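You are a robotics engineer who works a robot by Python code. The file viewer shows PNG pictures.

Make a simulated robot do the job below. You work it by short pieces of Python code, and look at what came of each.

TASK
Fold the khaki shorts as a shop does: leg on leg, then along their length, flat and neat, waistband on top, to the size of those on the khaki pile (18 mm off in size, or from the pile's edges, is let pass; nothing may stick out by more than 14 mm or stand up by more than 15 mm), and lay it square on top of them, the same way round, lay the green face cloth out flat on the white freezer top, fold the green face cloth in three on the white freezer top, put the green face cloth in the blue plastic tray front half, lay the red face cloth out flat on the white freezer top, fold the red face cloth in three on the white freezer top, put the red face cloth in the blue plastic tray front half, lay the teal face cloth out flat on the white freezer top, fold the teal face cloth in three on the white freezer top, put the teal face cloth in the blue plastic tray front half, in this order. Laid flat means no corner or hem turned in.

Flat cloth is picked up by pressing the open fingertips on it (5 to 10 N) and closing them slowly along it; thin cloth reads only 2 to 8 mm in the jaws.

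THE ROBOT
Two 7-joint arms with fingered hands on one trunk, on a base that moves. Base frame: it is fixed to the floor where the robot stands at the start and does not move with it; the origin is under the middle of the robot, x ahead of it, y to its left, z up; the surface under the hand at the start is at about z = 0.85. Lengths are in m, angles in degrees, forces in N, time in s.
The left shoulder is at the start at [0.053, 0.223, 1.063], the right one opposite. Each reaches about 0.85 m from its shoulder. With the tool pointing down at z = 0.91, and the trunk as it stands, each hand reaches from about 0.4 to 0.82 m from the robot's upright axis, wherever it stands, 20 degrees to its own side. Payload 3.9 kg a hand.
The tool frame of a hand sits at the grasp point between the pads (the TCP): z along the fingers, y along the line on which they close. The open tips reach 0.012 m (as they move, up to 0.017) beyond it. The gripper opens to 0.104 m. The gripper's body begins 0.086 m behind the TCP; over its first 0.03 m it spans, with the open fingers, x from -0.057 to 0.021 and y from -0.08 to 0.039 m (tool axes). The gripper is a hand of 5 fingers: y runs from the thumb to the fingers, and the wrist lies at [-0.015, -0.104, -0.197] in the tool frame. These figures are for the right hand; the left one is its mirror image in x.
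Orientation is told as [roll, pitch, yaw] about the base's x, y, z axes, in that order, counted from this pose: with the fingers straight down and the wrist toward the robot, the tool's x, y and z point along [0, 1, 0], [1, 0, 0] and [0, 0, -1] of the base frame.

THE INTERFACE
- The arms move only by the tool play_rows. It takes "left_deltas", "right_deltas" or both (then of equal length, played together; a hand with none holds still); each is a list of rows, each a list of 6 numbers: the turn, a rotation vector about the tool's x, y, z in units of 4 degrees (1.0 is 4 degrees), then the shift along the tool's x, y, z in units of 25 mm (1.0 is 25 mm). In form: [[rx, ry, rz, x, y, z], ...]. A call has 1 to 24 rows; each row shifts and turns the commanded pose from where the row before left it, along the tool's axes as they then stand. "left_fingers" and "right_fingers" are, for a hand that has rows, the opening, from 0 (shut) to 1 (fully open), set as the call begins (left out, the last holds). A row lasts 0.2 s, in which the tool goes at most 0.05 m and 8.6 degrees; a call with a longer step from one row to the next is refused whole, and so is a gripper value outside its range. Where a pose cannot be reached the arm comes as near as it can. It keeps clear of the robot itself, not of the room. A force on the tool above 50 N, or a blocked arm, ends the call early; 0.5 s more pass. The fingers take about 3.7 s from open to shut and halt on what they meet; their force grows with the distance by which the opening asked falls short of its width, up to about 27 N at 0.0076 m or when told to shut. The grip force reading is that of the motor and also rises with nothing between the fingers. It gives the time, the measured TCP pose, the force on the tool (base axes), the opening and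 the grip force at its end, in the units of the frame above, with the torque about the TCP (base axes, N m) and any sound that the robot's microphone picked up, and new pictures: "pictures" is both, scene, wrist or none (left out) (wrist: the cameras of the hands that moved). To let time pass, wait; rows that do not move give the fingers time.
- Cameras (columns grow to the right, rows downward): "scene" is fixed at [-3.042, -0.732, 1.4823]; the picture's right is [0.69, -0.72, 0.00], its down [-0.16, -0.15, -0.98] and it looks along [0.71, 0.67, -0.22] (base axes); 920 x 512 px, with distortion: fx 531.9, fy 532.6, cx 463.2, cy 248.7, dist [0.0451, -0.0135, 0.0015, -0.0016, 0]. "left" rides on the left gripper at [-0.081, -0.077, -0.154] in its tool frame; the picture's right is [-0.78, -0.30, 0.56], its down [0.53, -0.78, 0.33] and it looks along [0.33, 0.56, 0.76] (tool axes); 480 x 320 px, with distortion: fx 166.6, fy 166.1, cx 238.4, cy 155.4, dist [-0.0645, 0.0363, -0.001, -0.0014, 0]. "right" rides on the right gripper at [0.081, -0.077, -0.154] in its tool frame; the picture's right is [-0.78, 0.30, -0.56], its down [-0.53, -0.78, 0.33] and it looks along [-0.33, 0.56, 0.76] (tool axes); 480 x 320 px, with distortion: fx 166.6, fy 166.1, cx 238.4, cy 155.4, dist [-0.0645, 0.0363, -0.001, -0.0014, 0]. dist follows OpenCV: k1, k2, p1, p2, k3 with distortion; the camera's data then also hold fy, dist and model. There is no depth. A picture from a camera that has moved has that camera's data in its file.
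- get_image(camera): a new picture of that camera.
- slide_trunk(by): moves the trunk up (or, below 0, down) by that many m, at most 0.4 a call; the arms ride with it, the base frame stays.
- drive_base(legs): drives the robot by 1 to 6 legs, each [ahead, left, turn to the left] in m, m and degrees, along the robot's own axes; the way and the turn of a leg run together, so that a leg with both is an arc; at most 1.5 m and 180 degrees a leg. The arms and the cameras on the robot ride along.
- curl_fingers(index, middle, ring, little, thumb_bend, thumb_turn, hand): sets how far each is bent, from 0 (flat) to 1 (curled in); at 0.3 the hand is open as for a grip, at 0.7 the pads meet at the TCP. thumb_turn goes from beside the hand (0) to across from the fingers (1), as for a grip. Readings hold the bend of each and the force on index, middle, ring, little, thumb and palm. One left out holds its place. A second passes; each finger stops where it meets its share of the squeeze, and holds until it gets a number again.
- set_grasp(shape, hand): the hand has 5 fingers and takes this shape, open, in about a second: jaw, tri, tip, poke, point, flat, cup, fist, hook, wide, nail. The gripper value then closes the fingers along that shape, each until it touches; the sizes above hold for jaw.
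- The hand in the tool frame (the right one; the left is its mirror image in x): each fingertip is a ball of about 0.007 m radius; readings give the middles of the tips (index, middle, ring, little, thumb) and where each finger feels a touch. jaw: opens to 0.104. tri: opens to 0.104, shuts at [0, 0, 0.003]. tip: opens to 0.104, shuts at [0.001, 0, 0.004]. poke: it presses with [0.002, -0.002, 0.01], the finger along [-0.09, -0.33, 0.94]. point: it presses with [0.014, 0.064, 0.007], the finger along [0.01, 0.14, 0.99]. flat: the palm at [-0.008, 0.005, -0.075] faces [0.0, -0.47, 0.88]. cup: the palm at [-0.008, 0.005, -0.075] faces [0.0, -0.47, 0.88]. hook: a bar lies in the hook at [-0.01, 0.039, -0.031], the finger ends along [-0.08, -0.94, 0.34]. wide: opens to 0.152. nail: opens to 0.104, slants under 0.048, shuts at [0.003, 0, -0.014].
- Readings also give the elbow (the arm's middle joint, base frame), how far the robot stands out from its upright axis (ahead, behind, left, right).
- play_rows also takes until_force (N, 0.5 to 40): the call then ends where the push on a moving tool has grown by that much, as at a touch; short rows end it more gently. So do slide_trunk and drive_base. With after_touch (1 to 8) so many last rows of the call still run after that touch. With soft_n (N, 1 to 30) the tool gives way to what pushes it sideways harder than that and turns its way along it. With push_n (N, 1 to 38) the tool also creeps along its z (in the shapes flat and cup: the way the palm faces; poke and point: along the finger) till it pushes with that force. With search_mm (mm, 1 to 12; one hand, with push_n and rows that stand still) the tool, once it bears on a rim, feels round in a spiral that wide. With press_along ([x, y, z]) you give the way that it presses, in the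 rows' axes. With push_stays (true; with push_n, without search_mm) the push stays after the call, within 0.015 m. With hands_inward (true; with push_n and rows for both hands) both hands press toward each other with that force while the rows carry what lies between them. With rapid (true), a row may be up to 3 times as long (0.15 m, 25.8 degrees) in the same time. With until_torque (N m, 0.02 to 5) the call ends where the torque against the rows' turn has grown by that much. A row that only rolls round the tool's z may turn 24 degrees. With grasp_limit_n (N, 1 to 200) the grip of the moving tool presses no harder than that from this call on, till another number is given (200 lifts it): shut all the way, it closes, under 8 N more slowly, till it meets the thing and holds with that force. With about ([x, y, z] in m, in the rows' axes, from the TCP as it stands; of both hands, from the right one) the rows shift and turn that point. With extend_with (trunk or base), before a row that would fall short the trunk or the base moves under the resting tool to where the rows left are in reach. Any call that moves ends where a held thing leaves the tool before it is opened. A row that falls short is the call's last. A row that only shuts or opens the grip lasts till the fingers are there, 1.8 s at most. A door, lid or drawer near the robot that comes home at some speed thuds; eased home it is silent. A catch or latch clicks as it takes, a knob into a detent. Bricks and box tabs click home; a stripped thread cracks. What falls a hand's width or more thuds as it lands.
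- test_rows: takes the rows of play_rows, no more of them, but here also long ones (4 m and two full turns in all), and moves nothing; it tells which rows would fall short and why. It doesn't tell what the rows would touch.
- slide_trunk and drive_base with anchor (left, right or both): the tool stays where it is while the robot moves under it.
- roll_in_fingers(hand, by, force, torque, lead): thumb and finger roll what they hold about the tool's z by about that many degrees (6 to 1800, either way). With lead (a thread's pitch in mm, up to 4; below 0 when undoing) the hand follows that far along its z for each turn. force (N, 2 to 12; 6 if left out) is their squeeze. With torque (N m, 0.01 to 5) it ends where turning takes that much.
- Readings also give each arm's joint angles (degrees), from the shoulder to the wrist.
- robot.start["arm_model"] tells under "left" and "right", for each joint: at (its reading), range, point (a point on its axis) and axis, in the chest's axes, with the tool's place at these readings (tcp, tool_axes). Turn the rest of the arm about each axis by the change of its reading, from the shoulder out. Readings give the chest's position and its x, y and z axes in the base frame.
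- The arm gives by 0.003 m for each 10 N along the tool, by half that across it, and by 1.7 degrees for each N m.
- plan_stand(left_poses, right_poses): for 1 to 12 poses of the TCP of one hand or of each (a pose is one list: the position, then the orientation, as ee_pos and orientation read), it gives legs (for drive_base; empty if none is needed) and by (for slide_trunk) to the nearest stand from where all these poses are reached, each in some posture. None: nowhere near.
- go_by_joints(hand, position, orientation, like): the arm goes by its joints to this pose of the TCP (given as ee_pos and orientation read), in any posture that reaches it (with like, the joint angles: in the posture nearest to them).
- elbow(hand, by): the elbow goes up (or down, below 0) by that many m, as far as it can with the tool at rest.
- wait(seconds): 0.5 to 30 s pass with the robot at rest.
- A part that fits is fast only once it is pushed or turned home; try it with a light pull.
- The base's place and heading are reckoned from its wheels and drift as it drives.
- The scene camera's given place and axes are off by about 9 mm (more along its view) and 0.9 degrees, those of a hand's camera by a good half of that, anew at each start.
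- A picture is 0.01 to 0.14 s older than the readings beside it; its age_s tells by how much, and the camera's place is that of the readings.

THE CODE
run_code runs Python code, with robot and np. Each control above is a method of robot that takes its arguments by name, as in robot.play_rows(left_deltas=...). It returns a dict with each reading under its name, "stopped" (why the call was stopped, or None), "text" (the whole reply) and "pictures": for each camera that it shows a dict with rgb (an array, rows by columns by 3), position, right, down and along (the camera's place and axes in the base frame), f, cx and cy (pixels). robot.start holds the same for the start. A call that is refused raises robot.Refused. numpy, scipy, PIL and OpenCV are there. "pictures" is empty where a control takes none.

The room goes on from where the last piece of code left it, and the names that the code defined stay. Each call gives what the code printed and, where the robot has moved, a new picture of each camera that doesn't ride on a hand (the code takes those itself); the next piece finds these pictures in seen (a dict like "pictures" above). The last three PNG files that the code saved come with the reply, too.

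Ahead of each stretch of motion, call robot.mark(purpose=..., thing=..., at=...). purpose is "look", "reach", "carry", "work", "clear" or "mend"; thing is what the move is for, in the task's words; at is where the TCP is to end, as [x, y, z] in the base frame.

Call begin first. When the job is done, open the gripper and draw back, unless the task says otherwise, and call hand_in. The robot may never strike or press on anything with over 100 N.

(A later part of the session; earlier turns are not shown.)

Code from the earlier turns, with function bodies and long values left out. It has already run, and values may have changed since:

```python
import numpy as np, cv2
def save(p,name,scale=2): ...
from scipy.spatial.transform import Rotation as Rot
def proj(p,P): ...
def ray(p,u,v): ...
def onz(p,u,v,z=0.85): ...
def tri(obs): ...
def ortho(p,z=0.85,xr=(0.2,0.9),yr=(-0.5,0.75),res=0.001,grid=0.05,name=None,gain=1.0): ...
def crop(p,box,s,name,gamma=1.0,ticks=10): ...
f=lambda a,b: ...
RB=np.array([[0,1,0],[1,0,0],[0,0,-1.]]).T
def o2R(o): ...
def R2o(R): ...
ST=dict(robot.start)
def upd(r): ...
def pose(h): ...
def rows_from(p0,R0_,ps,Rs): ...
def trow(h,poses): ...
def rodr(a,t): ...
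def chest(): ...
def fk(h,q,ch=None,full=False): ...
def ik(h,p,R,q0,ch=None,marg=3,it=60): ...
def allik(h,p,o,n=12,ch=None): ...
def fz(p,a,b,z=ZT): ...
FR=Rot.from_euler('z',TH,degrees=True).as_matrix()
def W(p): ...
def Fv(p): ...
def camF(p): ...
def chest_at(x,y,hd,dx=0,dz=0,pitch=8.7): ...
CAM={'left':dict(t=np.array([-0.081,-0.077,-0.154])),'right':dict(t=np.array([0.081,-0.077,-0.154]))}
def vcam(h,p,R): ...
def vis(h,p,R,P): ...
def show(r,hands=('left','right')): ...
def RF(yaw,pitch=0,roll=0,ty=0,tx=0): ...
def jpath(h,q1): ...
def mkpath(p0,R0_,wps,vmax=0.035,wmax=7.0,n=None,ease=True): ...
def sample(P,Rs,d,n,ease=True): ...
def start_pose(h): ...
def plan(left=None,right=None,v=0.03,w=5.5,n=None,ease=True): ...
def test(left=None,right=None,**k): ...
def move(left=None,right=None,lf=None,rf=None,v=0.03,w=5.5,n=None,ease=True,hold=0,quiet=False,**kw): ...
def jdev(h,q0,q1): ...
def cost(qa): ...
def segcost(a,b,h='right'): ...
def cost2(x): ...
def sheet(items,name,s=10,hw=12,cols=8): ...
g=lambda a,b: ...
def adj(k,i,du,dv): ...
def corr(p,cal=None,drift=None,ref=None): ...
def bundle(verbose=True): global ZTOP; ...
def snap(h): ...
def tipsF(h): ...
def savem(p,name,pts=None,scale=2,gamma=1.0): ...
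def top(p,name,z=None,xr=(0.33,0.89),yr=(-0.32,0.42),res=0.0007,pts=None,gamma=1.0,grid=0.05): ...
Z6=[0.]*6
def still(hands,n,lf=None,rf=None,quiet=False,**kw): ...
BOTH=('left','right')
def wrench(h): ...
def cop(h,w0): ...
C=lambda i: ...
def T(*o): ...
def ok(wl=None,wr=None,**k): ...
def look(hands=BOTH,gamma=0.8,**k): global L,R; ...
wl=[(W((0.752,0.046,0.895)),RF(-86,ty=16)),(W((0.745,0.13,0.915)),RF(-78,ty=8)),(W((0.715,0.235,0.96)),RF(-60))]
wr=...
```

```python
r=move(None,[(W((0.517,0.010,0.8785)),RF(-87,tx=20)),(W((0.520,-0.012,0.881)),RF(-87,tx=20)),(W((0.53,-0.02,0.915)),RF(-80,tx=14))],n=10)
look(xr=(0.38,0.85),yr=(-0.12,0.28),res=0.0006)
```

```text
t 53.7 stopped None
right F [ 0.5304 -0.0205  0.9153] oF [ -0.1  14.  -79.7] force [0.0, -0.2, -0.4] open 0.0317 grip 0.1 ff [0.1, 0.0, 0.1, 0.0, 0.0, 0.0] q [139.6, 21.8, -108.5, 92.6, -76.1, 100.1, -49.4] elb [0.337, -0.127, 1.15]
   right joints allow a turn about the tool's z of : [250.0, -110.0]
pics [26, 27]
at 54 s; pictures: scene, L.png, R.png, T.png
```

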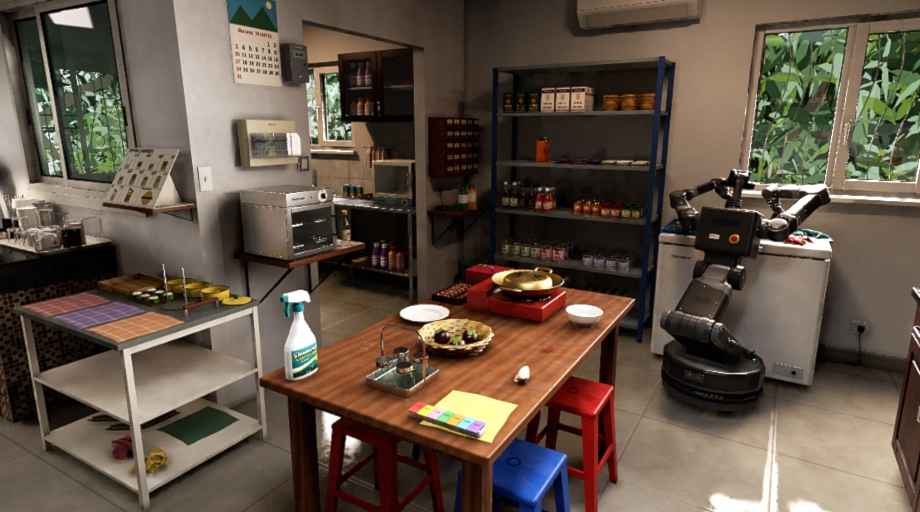

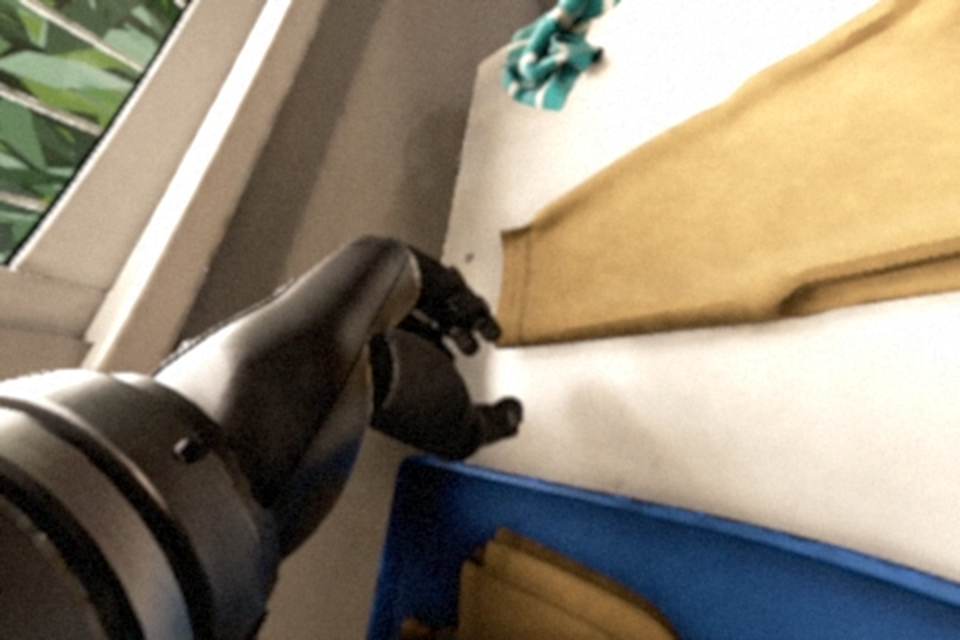

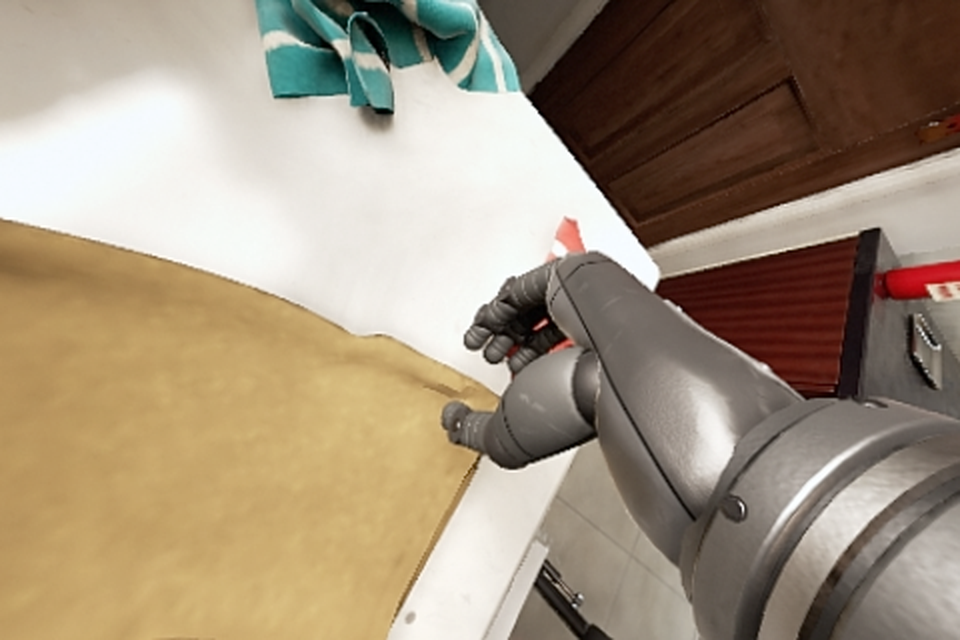

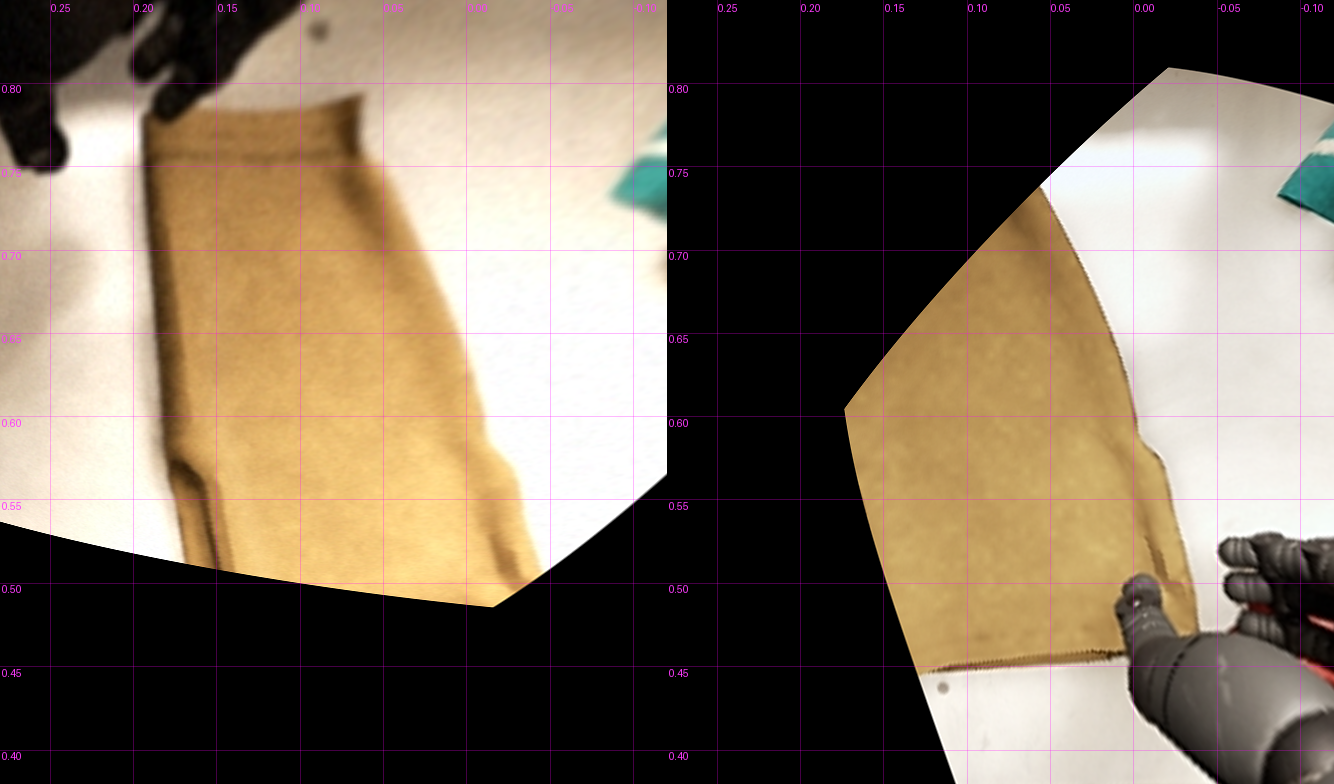

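```python
print('sill top front');T((4,*g(152,259)),(26,*g(84,340)))
print('sill bottom front');T((4,*g(152,283)),(26,*g(82,366)),(0,*f(566,36)))
print('sill bottom back');T((4,*g(199,293)),(0,*f(603,66)))
AX=3.6
def two(uc,vl,vr,z,ax=AX,pitch=0,roll=12,yin=4,txl=0,txr=0,vref=None):
    "two poses on a line through (uc at mid v) turned by ax"
    vm=(vl+vr)/2;k=np.tan(np.radians(ax))
    A=FR@Rot.from_euler('z',ax,degrees=True).as_matrix()@Rot.from_euler('y',-pitch,degrees=True).as_matrix()
    def one(s,tx): return A@Rot.from_euler('z',-s*yin,degrees=True).as_matrix()@Rot.from_euler('x',-s*roll,degrees=True).as_matrix()@RB@Rot.from_euler('x',tx,degrees=True).as_matrix()
    return (W((uc-k*(vl-vm),vl,z)),one(1,txl)),(W((uc-k*(vr-vm),vr,z)),one(-1,txr))
for roll,yin in[(8,4),(12,4),(15,4),(18,4)]:
    a,b=two(0.594,0.158,0.012,0.868,roll=roll,yin=yin,txl=-3,txr=-5)
    cl=a[0]+a[1]@CAM['left']['t'];cr=b[0]+b[1]@CAM['right']['t'];print(roll,yin,Fv(cl),Fv(cr),Fv(a[1][:,2]))
    a1,b1=two(0.594,0.19,-0.01,0.93,roll=roll,yin=yin);print(ok([a1,a],[b1,b]))
```

```text
sill top front
[0.9956 0.2478 1.0819] [(-0.1, -0.0), (0.2, 0.1)]
sill bottom front
[1.0052 0.2701 1.0717] [(0.4, -0.2), (2.5, 3.0), (-0.5, -2.3)]
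sill bottom back
[0.921  0.2754 1.0491] [(-0.0, 0.1), (0.0, -0.0)]
8 4 [0.5032 0.0978 1.0279] [0.5011 0.06   1.0245] [ 0.0514 -0.1393 -0.9889]
True
12 4 [0.5032 0.1091 1.0318] [0.5026 0.0491 1.0284] [ 0.0509 -0.208  -0.9768]
True
15 4 [0.5033 0.1178 1.0341] [0.5037 0.0407 1.0307] [ 0.0505 -0.2588 -0.9646]
True
18 4 [0.5034 0.1265 1.0361] [0.5048 0.0322 1.0326] [ 0.0502 -0.309  -0.9498]
True
at 54 s; pictures: scene
```

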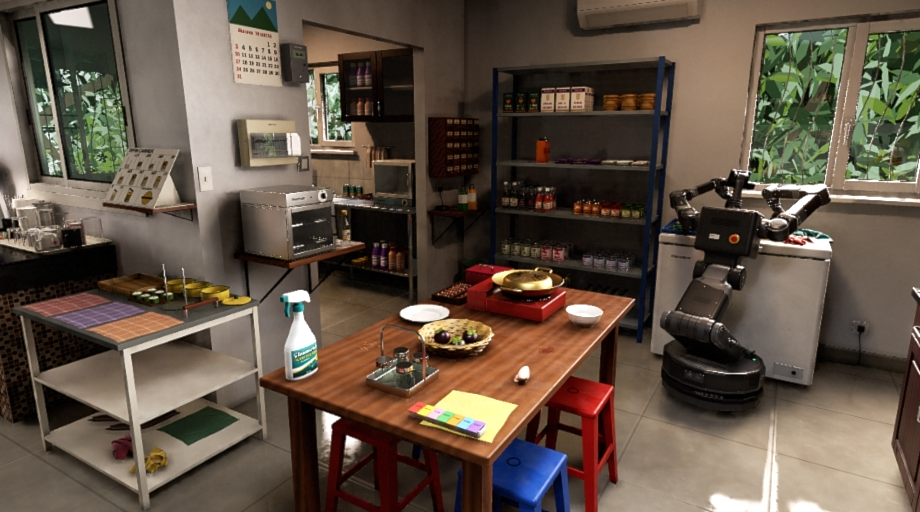

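```python
c22,c23=C(22),C(23);d=c22['position']-c23['position'];print(c22['position'],c23['position'],np.linalg.norm(d),proj(c23,c22['position']))
for uv in[g(92,355),g(75,455),g(0,315),g(0,497)]:
    rr=ray(c23,*uv);t=rr@d;off=rr*t-d;print(np.round(off,3),round(np.linalg.norm(off),3),'cam axes',np.round([off@c22[k] for k in('right','down','along')],3))
crop(seen['scene'],(690,160,850,260),8,'S.png',0.6,20)
```

```text
[0.6272 0.1069 0.995 ] [0.5739 0.0815 1.0779] 0.10178410454217528 [-92.1357 130.218 ]
[-0.023  0.002 -0.007] 0.024 cam axes [ 0.019 -0.01  -0.01 ]
[-0.034  0.015 -0.   ] 0.037 cam axes [ 0.024 -0.006 -0.028]
[-0.011  0.001 -0.005] 0.012 cam axes [ 0.011 -0.005 -0.004]
[-0.032  0.02   0.003] 0.038 cam axes [ 0.021 -0.002 -0.032]
at 54 s; pictures: S.png
```

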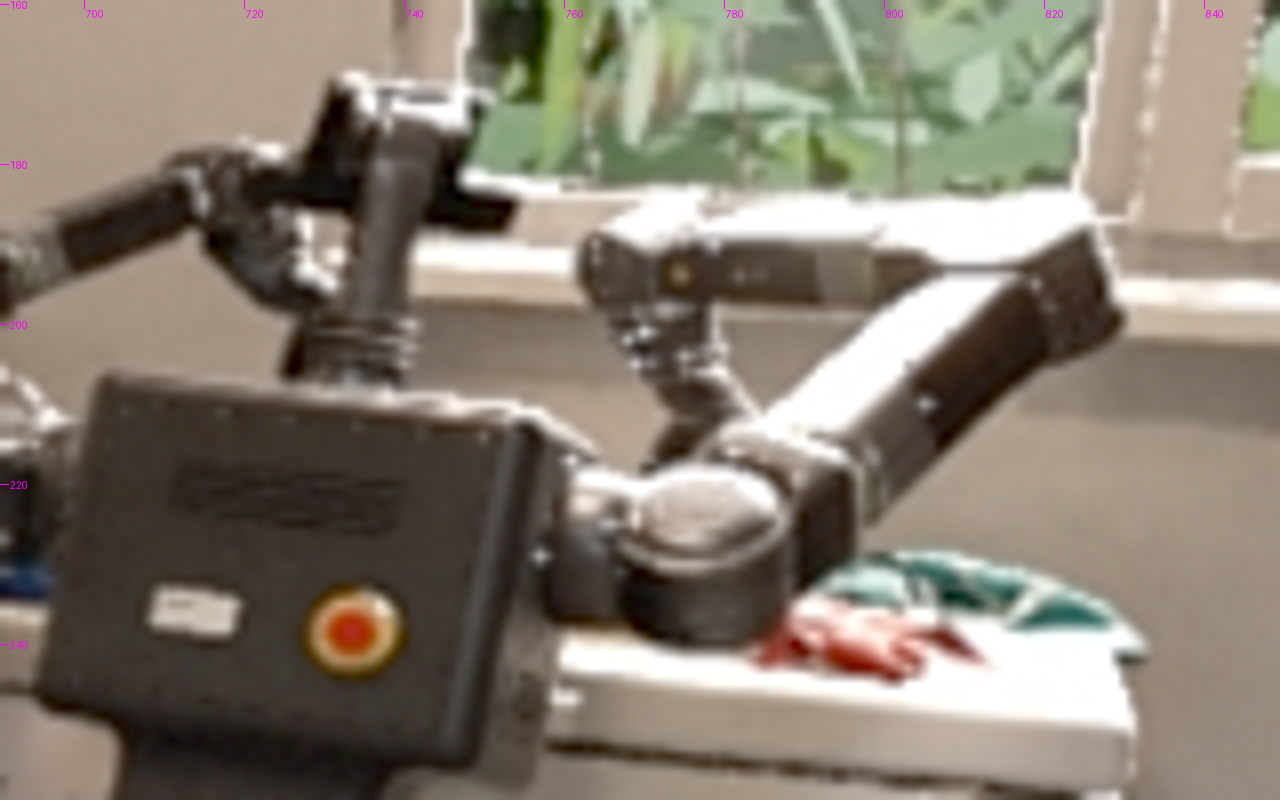

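```python
a,b=two(0.594,0.160,0.012,0.905,roll=16,yin=4,txl=-1,txr=-2)
robot.mark(purpose='reach',thing='khaki shorts',at=list(b[0]))
upd(robot.set_grasp(shape='tip',hand='left'));print(ST['t'],ST['left_fingertips'],ST['left_opening'])
upd(robot.set_grasp(shape='tip',hand='right'));print(ST['t'],ST['right_fingertips'],ST['right_opening'])
a1,b1=two(0.62,0.22,-0.02,0.945,roll=10,yin=4)
a1=(a1[0],RF(-30)@Rot.from_euler('y',0).as_matrix());b1=(W((0.565,-0.02,0.93)),RF(-35,tx=5))
for s in np.linspace(0,1,7):
    o=[sample(*mkpath(*pose(h),w),12) for h,w in(('left',[a1,a]),('right',[b1,b]))];i=int(s*11)
    print(np.round(np.linalg.norm(o[0][0][i]+o[0][1][i]@CAM['left']['t']-o[1][0][i]-o[1][1][i]@CAM['right']['t']),3),end=' ')
print(ok([a1,a],[b1,b]))
```

```text
54.6 [[-0.0001, 0.0581, 0.0024], [0.0083, -0.0027, -0.0425], [0.025, -0.0075, -0.0528], [0.0358, -0.0085, -0.0561], [-0.0001, -0.0589, 0.002]] 0.0986
55.5 [[0.0007, 0.059, 0.0022], [-0.009, -0.0048, -0.0446], [-0.0251, -0.0084, -0.0528], [-0.0367, -0.0089, -0.0569], [0.0003, -0.0589, 0.0022]] 0.0912
0.221 0.207 0.17 0.116 0.096 0.088 0.086 True
at 56 s; pictures: scene
```

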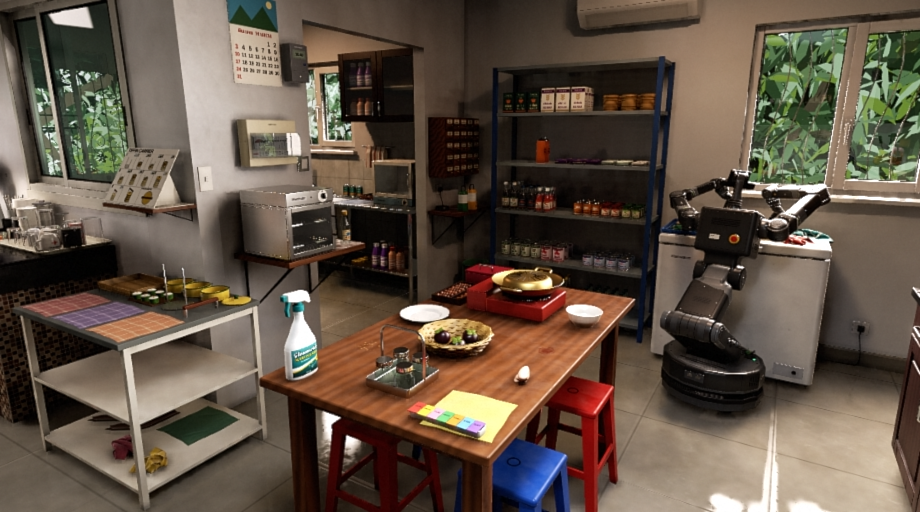

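```python
r=move([a1,a],[b1,b],lf=0.36,rf=0.36)
print(ST['left_fingertips'],ST['right_fingertips']);print(tipsF('left')[[0,4]],tipsF('right')[[0,4]])
look(xr=(0.40,0.85),yr=(-0.10,0.26),res=0.0005,z=0.856,grid=0.02,pts=np.vstack([tipsF('left')[[0,4]],tipsF('right')[[0,4]]]))
```

```text
t 62.3 stopped None
left F [0.5892 0.16   0.9049] oF [-15.6  -1.    0. ] force [0.6, -0.1, 0.1] open 0.0374 grip 0.0 ff [0.1, 0.0, 0.0, 0.0, 0.1, 0.0] q [131.4, 38.6, -99.7, 115.2, 72.1, -73.9, 98.6] elb [0.32, 0.612, 1.096]
right F [0.5982 0.0125 0.9041] oF [16.2 -2.   6.8] force [0.2, 0.2, -0.4] open 0.0371 grip 0.2 ff [0.0, 0.1, 0.0, 0.0, 0.1, 0.0] q [125.1, 38.8, -97.4, 99.4, -91.6, 53.8, -128.8] elb [0.328, -0.213, 1.069]
   left joints allow a turn about the tool's z of : [230.0, -130.0]
   right joints allow a turn about the tool's z of : [140.0, -20.0]
[[0.0005, 0.0262, 0.0039], [0.0097, -0.0037, -0.0471], [0.025, -0.0071, -0.0556], [0.0362, -0.0084, -0.0625], [0.0008, -0.0268, 0.0026]] [[-0.0004, 0.0251, 0.0037], [-0.0099, -0.0036, -0.0466], [-0.025, -0.0071, -0.055], [-0.0363, -0.0084, -0.0624], [-0.0004, -0.0264, 0.0032]]
[[0.6155 0.1594 0.9015]
 [0.5625 0.1601 0.9017]] [[0.6232 0.0162 0.9013]
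 [0.5721 0.0099 0.9   ]]
pics [28, 29]
at 62 s; pictures: scene, L.png, R.png, T.png
```

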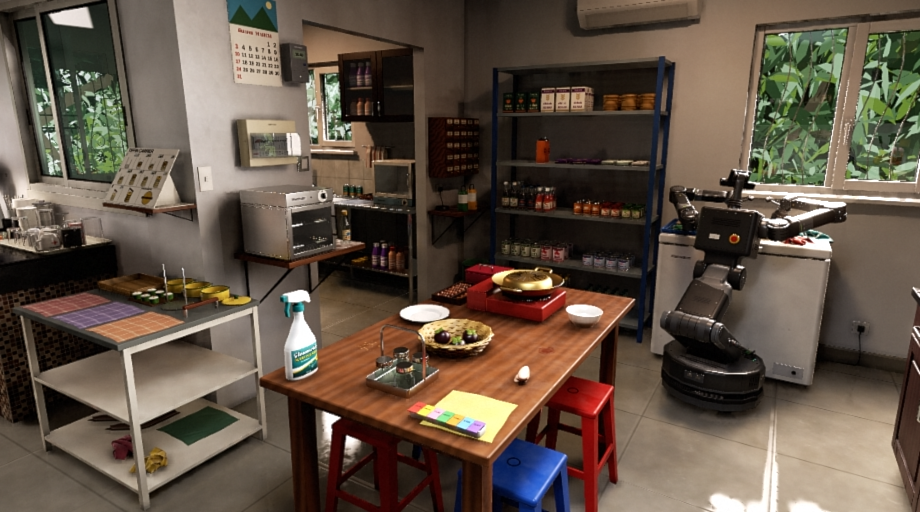

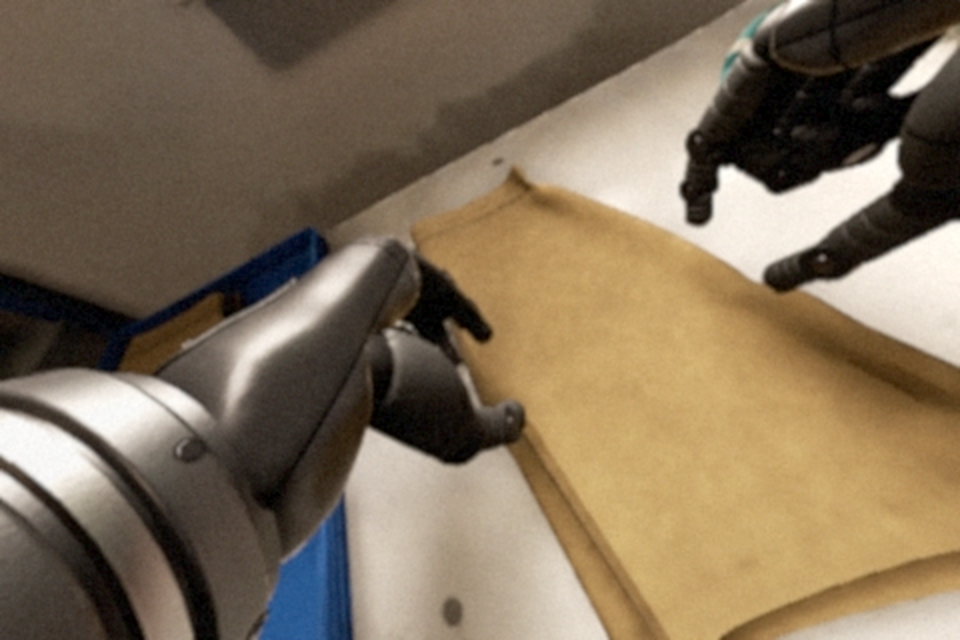

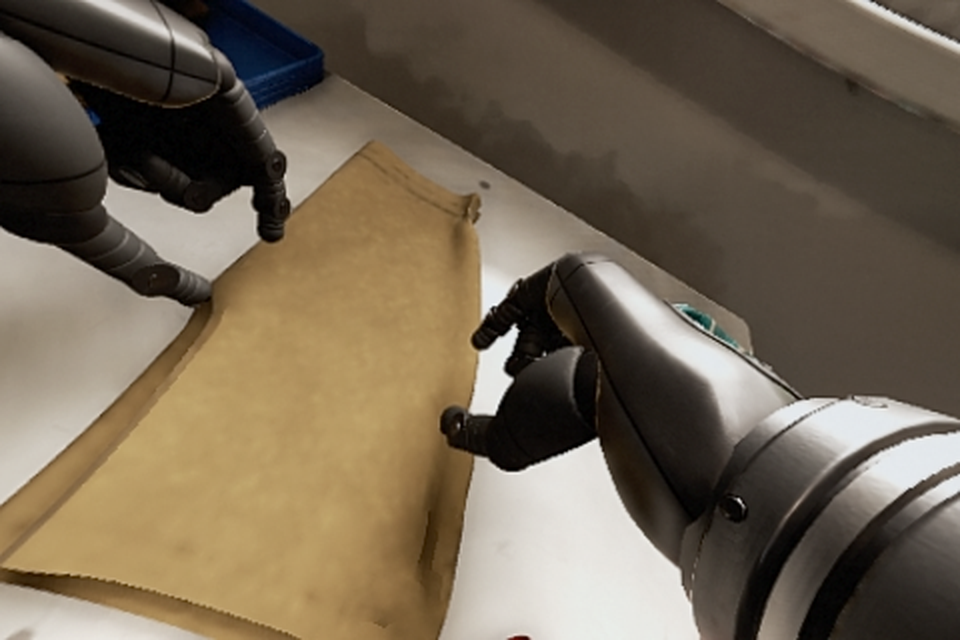

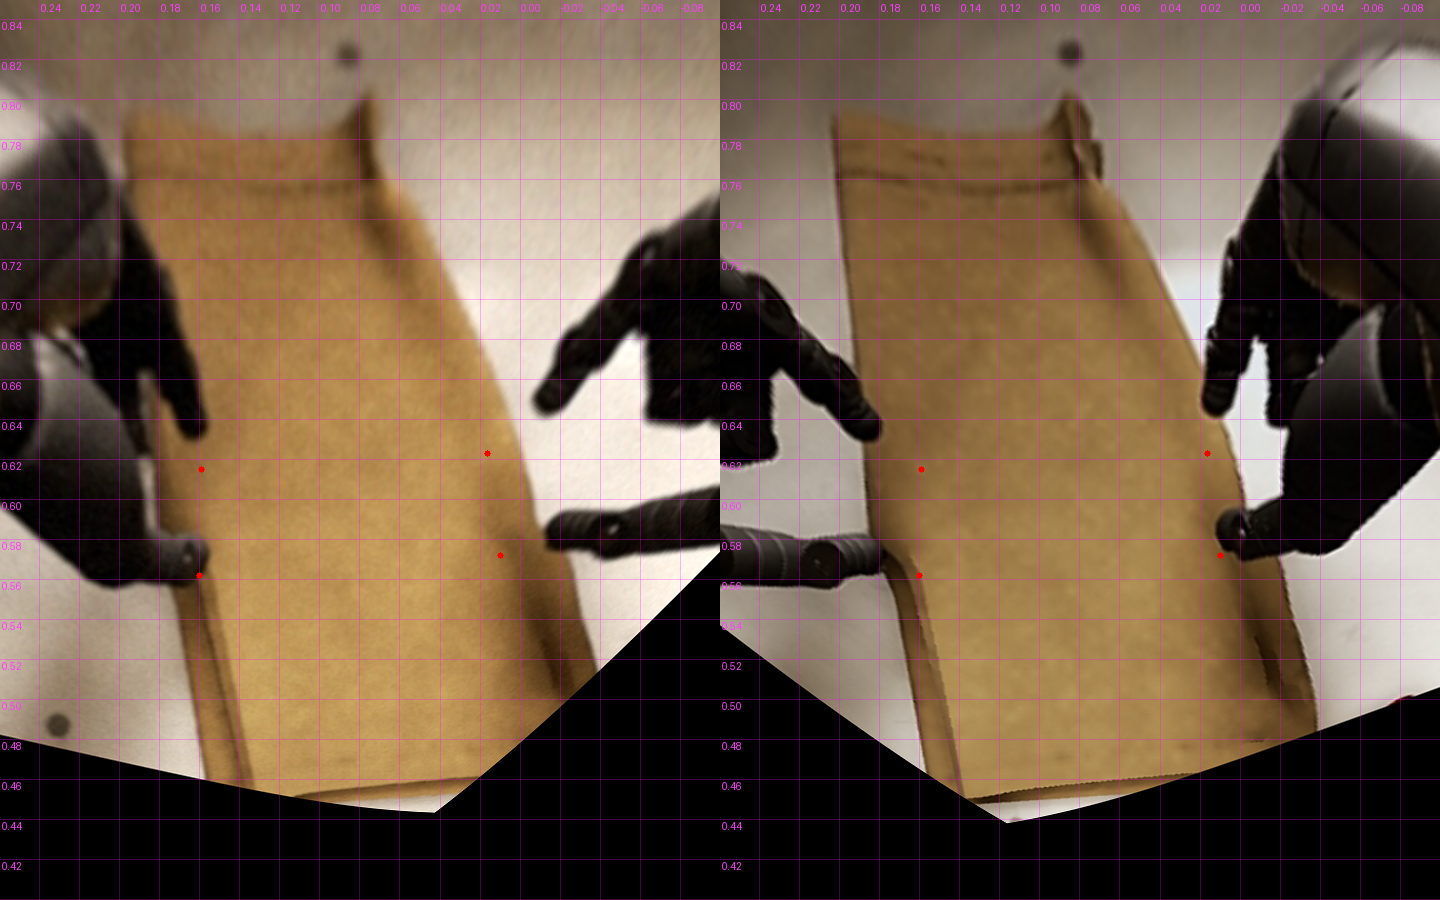

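```python
a,b=two(0.5925,0.150,0.010,0.872,roll=18,yin=4,txl=-1,txr=-1)
r=move([a],[b],n=4,hold=1)
w0={h:wrench(h) for h in BOTH}
r=still(BOTH,6,push_n=8)
for h in BOTH:cop(h,w0[h]);print(tipsF(h)[[0,4]])
look(xr=(0.40,0.85),yr=(-0.10,0.26),res=0.0005,z=0.856,grid=0.02)
```

```text
t 63.8 stopped None
left F [0.5878 0.1506 0.8724] oF [-17.9  -1.    0.1] force [0.6, -0.3, 0.0] open 0.0374 grip 0.0 ff [0.0, 0.1, 0.0, 0.1, 0.0, 0.1] q [127.0, 38.6, -100.8, 117.3, 65.9, -71.3, 103.5] elb [0.328, 0.612, 1.0759]
right F [0.5967 0.0101 0.8719] oF [18.  -0.8  7.3] force [-0.1, -0.1, -0.3] open 0.0371 grip 0.0 ff [0.1, 0.1, 0.1, 0.1, 0.0, 0.0] q [121.3, 39.9, -98.1, 100.0, -92.6, 51.0, -129.4] elb [0.33, -0.218, 1.051]
   left joints allow a turn about the tool's z of : [230.0, -130.0]
   right joints allow a turn about the tool's z of : [140.0, -20.0]
t 65.6 stopped None
left F [0.5879 0.1468 0.8653] oF [-18.1  -0.8   0. ] force [0.3, 1.9, 9.9] open 0.0374 grip 0.0 ff [0.0, 0.1, 0.0, 0.0, 0.1, 0.1] q [125.6, 38.0, -101.0, 116.7, 64.8, -70.7, 103.9] elb [0.332, 0.609, 1.071]
right F [0.5971 0.0142 0.864 ] oF [18.  -1.1  7.3] force [0.5, -1.8, 9.2] open 0.0349 grip 0.0 ff [0.0, 0.0, 0.1, 0.1, 0.2, 0.1] q [120.2, 39.5, -98.4, 100.0, -94.1, 50.0, -128.5] elb [0.333, -0.216, 1.046]
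   left_mean force : [0.41, 1.12, 5.47]
   right_mean force : [0.51, -1.14, 4.75]
   left joints allow a turn about the tool's z of : [60.0, -100.0]
   right joints allow a turn about the tool's z of : [150.0, -20.0]
left F tool [ -1.    0.3 -10.1] T [ 0.243  0.009 -0.006] centre of pressure x,y mm [  0.9 -24.1]
[[0.6142 0.146  0.8618]
 [0.5623 0.1456 0.8626]]
right F tool [ 1.2  0.2 -9.6] T [ 0.134 -0.05  -0.01 ] centre of pressure x,y mm [ -5.2 -14. ]
[[0.6216 0.0187 0.8609]
 [0.5702 0.0114 0.8609]]
pics [30, 31]
at 66 s; pictures: scene, L.png, R.png, T.png
```

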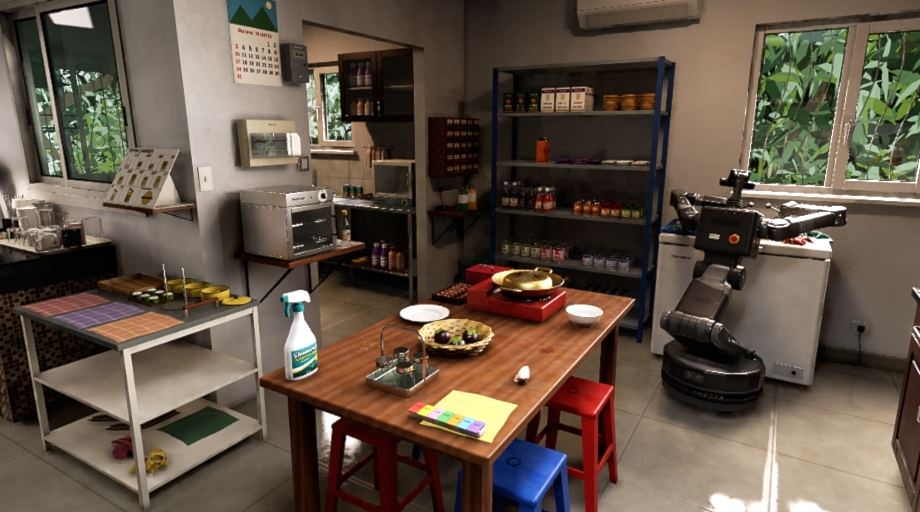

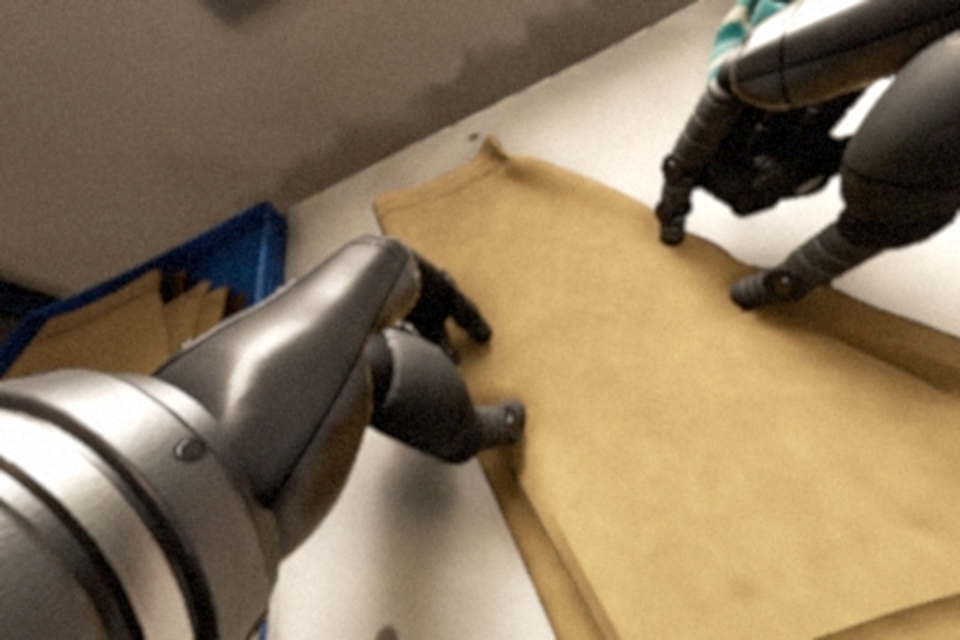

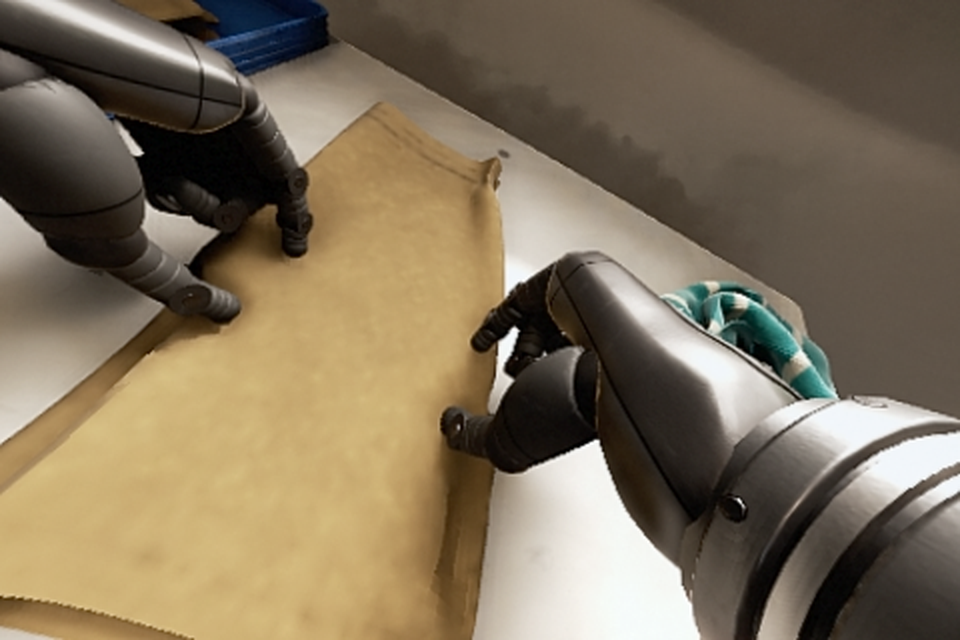

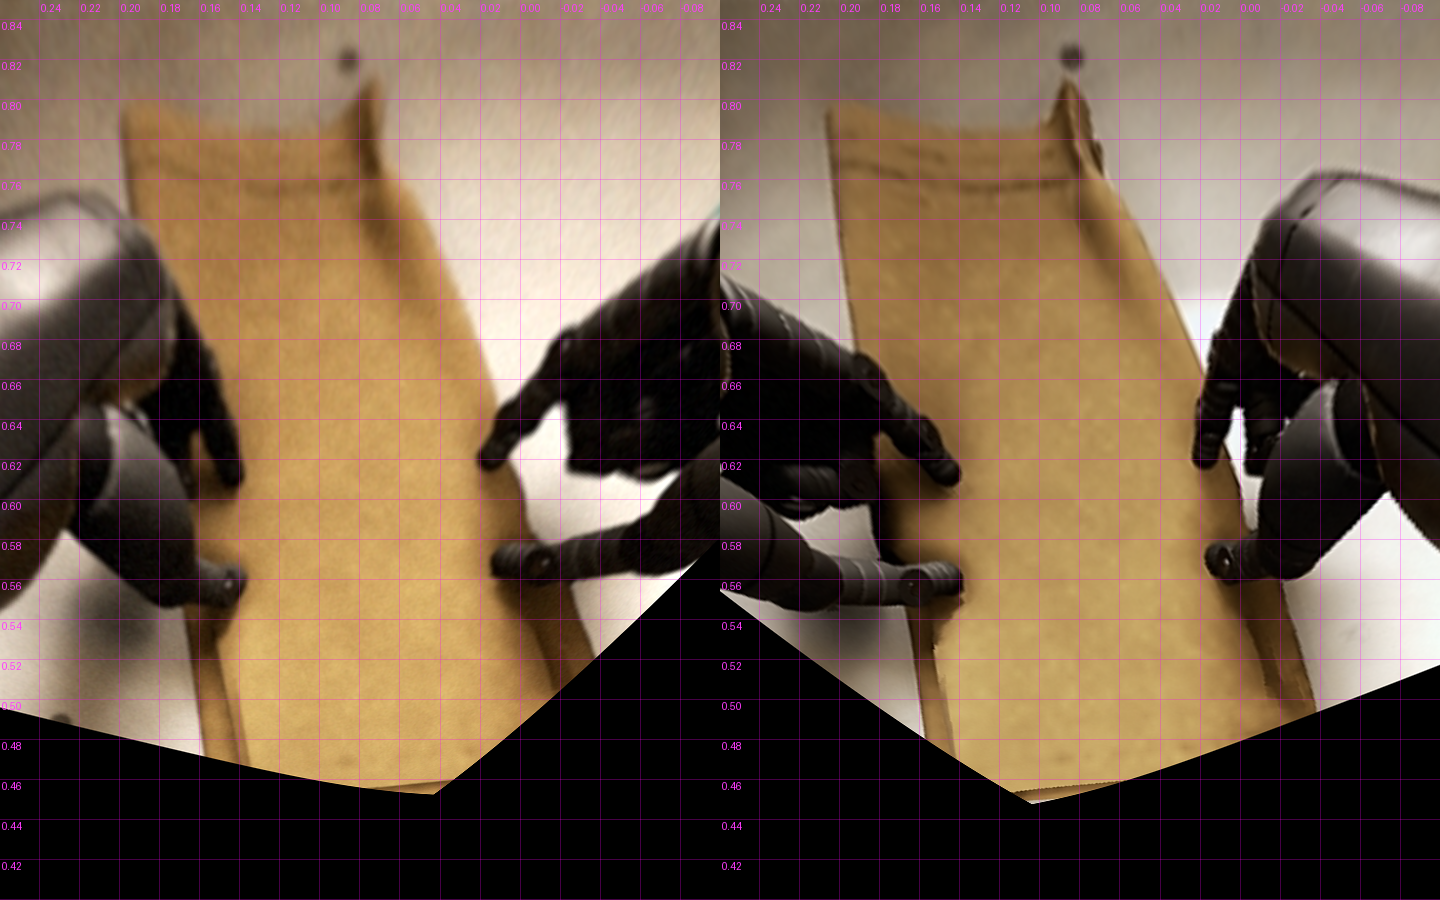

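```python
robot.mark(purpose='work',thing='khaki shorts',at=list(pose('right')[0]))
r=upd(robot.play_rows(left_deltas=[[0.45,0,0,0,0,0],Z6,Z6],right_deltas=[[0.18,0,0,0,0,0],Z6,Z6],push_n=8))
for h in BOTH:cop(h,w0[h])
```

```text
left F tool [-0.8  0.5 -6.6] T [-0.036  0.002 -0.011] centre of pressure x,y mm [0.4 5.4]
right F tool [ 1.   0.7 -7.1] T [ 0.157  0.001 -0.002] centre of pressure x,y mm [  0.2 -22. ]
at 67 s; pictures: scene
```

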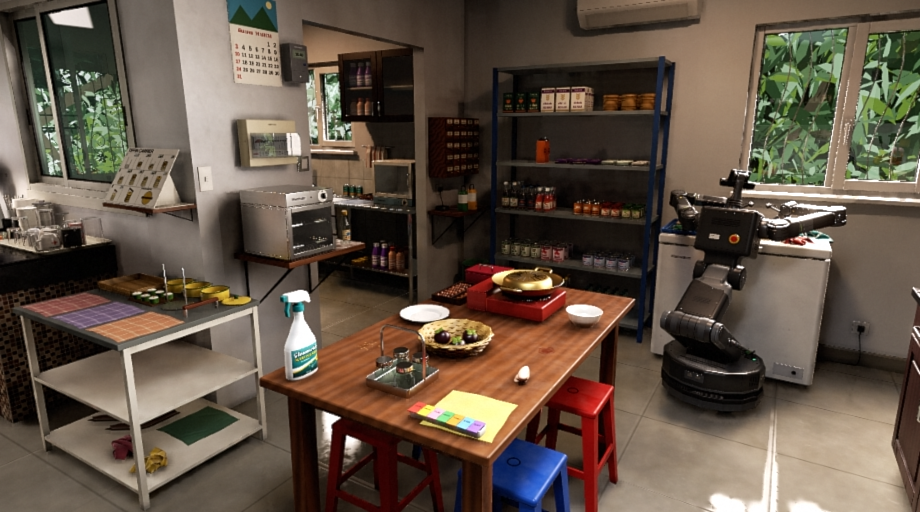

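```python
r=upd(robot.play_rows(left_deltas=[Z6,Z6],right_deltas=[[0.35,0,0,0,0,0],Z6],push_n=8))
for h in BOTH:cop(h,w0[h])
r=still(BOTH,7,lf=0,rf=0,push_n=8,grasp_limit_n=14)
print(ST['left_fingertips'],ST['right_fingertips'])
look(xr=(0.40,0.85),yr=(-0.10,0.26),res=0.0005,z=0.856,grid=0.02)
```

```text
left F tool [-1.6  0.7 -8.4] T [ 0.107  0.013 -0.058] centre of pressure x,y mm [  1.6 -12.7]
right F tool [ 1.2  0.5 -8.6] T [-0.078 -0.037  0.006] centre of pressure x,y mm [-4.3  9. ]
t 71.4 stopped None
left F [0.5878 0.1455 0.8643] oF [-18.3   0.4  -0.9] force [0.4, -0.3, 8.2] open 0.0051 grip 14.0 ff [0.1, 0.0, 0.0, 0.0, 0.0, 0.1] q [125.3, 38.2, -100.5, 115.9, 66.3, -69.9, 102.2] elb [0.332, 0.61, 1.069]
right F [0.5975 0.0145 0.8638] oF [18.   0.5  7.8] force [1.3, -0.3, 8.1] open 0.0016 grip 14.0 ff [0.1, 0.0, 0.0, 0.1, 0.0, 0.0] q [120.2, 38.7, -98.0, 98.6, -91.8, 51.4, -130.5] elb [0.335, -0.212, 1.047]
   left_mean force : [0.39, -0.14, 7.86]
   right_mean force : [1.49, -0.15, 7.92]
   left joints allow a turn about the tool's z of : [230.0, -130.0]
   right joints allow a turn about the tool's z of : [140.0, -20.0]
[[-0.0011, 0.008, 0.0037], [0.009, -0.0015, -0.0577], [0.0252, -0.0041, -0.0661], [0.037, -0.0063, -0.0708], [-0.0011, -0.011, 0.003]] [[0.0011, 0.0068, 0.0037], [-0.009, -0.0025, -0.0603], [-0.0252, -0.0051, -0.0657], [-0.0373, -0.0061, -0.0703], [0.0007, -0.0119, 0.0032]]
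pics [32, 33]
at 72 s; pictures: scene, L.png, R.png, T.png
```

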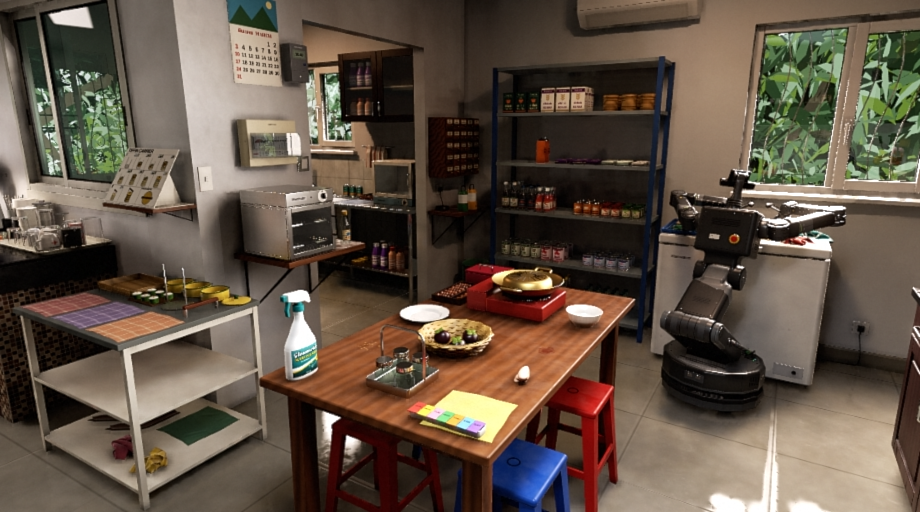

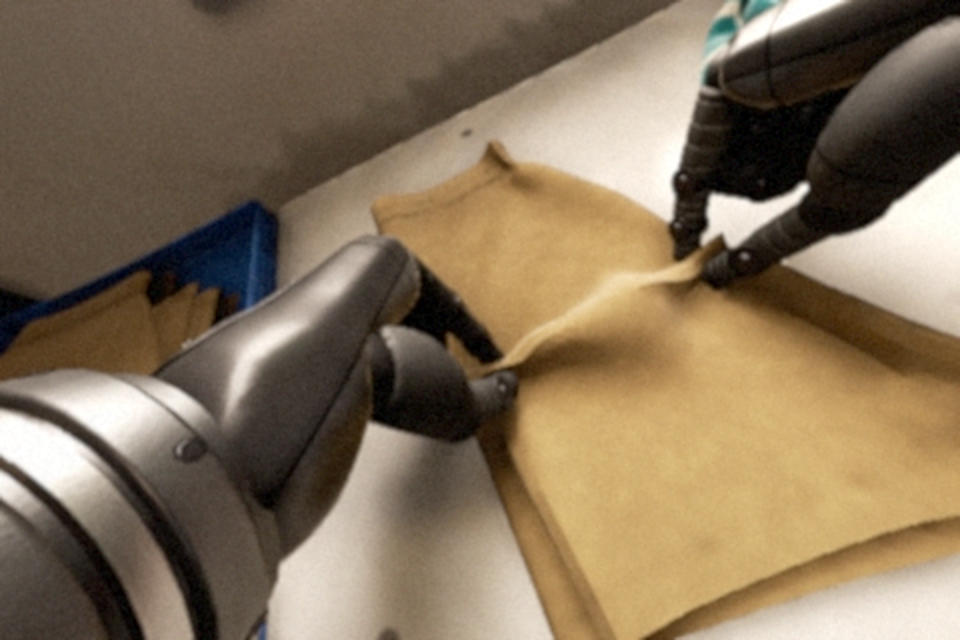

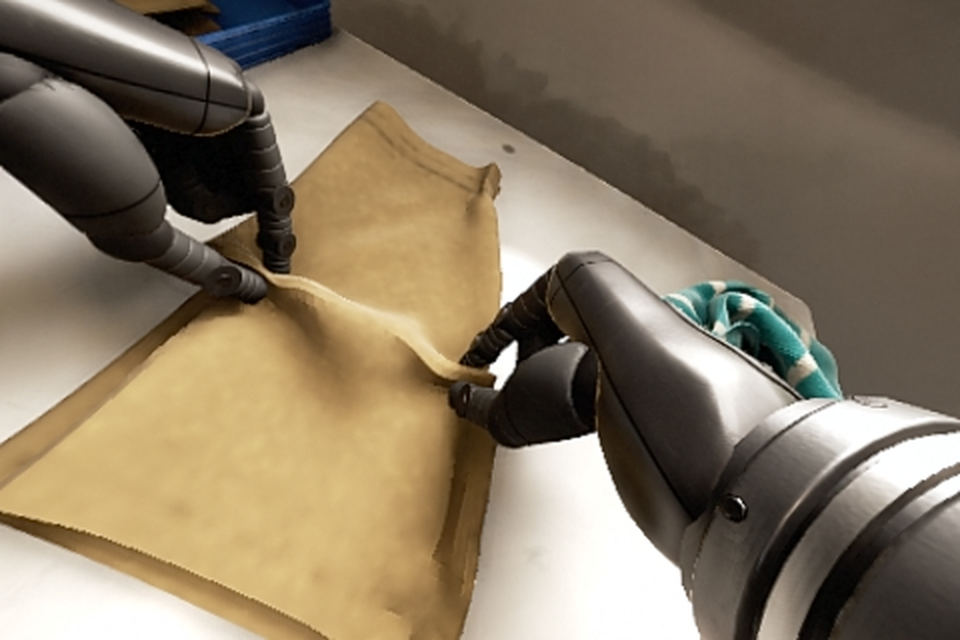

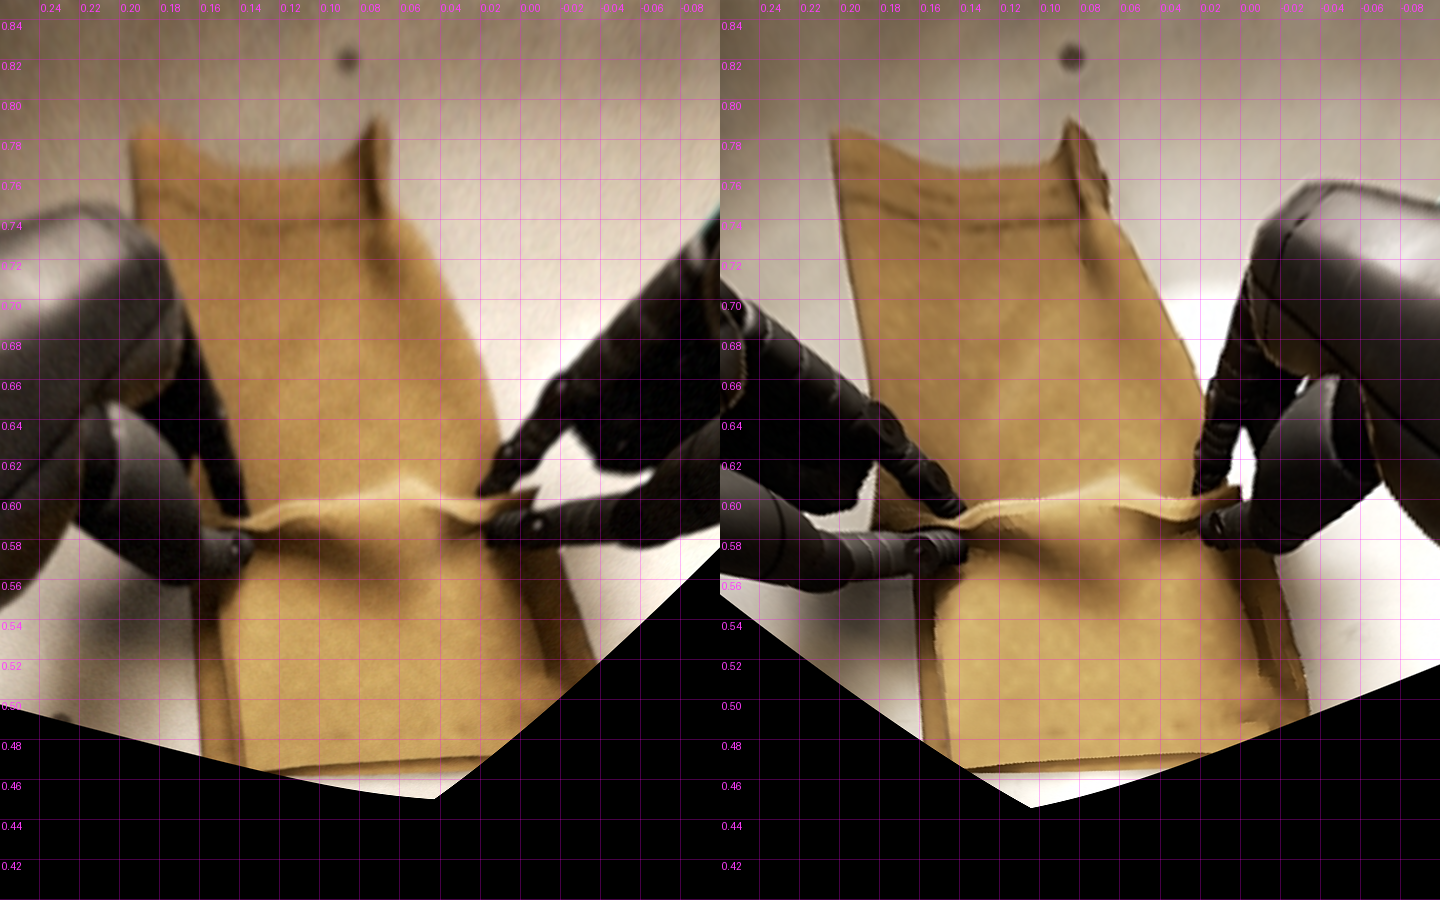

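```python
pl,Rl=pose('left');pr,Rr=pose('right');side=(pl-pr)/np.linalg.norm(pl-pr);side[2]=0
up=np.array([0,0,1.])
wl=[(pl+0.001*side+0.05*up,Rl),(pl+0.001*side+0.125*up,Rl)];wr=[(pr-0.001*side+0.05*up,Rr),(pr-0.001*side+0.125*up,Rr)]
robot.mark(purpose='work',thing='khaki shorts',at=list(pr+0.25*up))
if ok(wl,wr):
    r=move(wl,wr,n=12);look(xr=(0.40,0.85),yr=(-0.10,0.26),res=0.0005,z=0.856,grid=0.02)
```

```text
t 75.3 stopped None
left F [0.5883 0.1462 0.9827] oF [-18.1   0.6  -0.8] force [0.7, 0.0, -0.5] open 0.0045 grip 13.9 ff [0.0, 0.0, 0.1, 0.1, 0.0, 0.0] q [136.2, 36.3, -92.8, 107.0, 82.9, -77.7, 91.4] elb [0.315, 0.601, 1.12]
right F [0.5983 0.0135 0.9834] oF [17.8  0.9  7.8] force [-0.1, 0.1, -0.8] open 0.0013 grip 14.4 ff [0.0, 0.0, 0.0, 0.0, 0.0, 0.0] q [130.1, 35.4, -91.4, 89.5, -79.3, 64.2, -136.9] elb [0.329, -0.196, 1.096]
   left joints allow a turn about the tool's z of : [170.0, -130.0]
   right joints allow a turn about the tool's z of : [110.0, -20.0]
pics [34, 35]
at 75 s; pictures: scene, L.png, R.png, T.png
```

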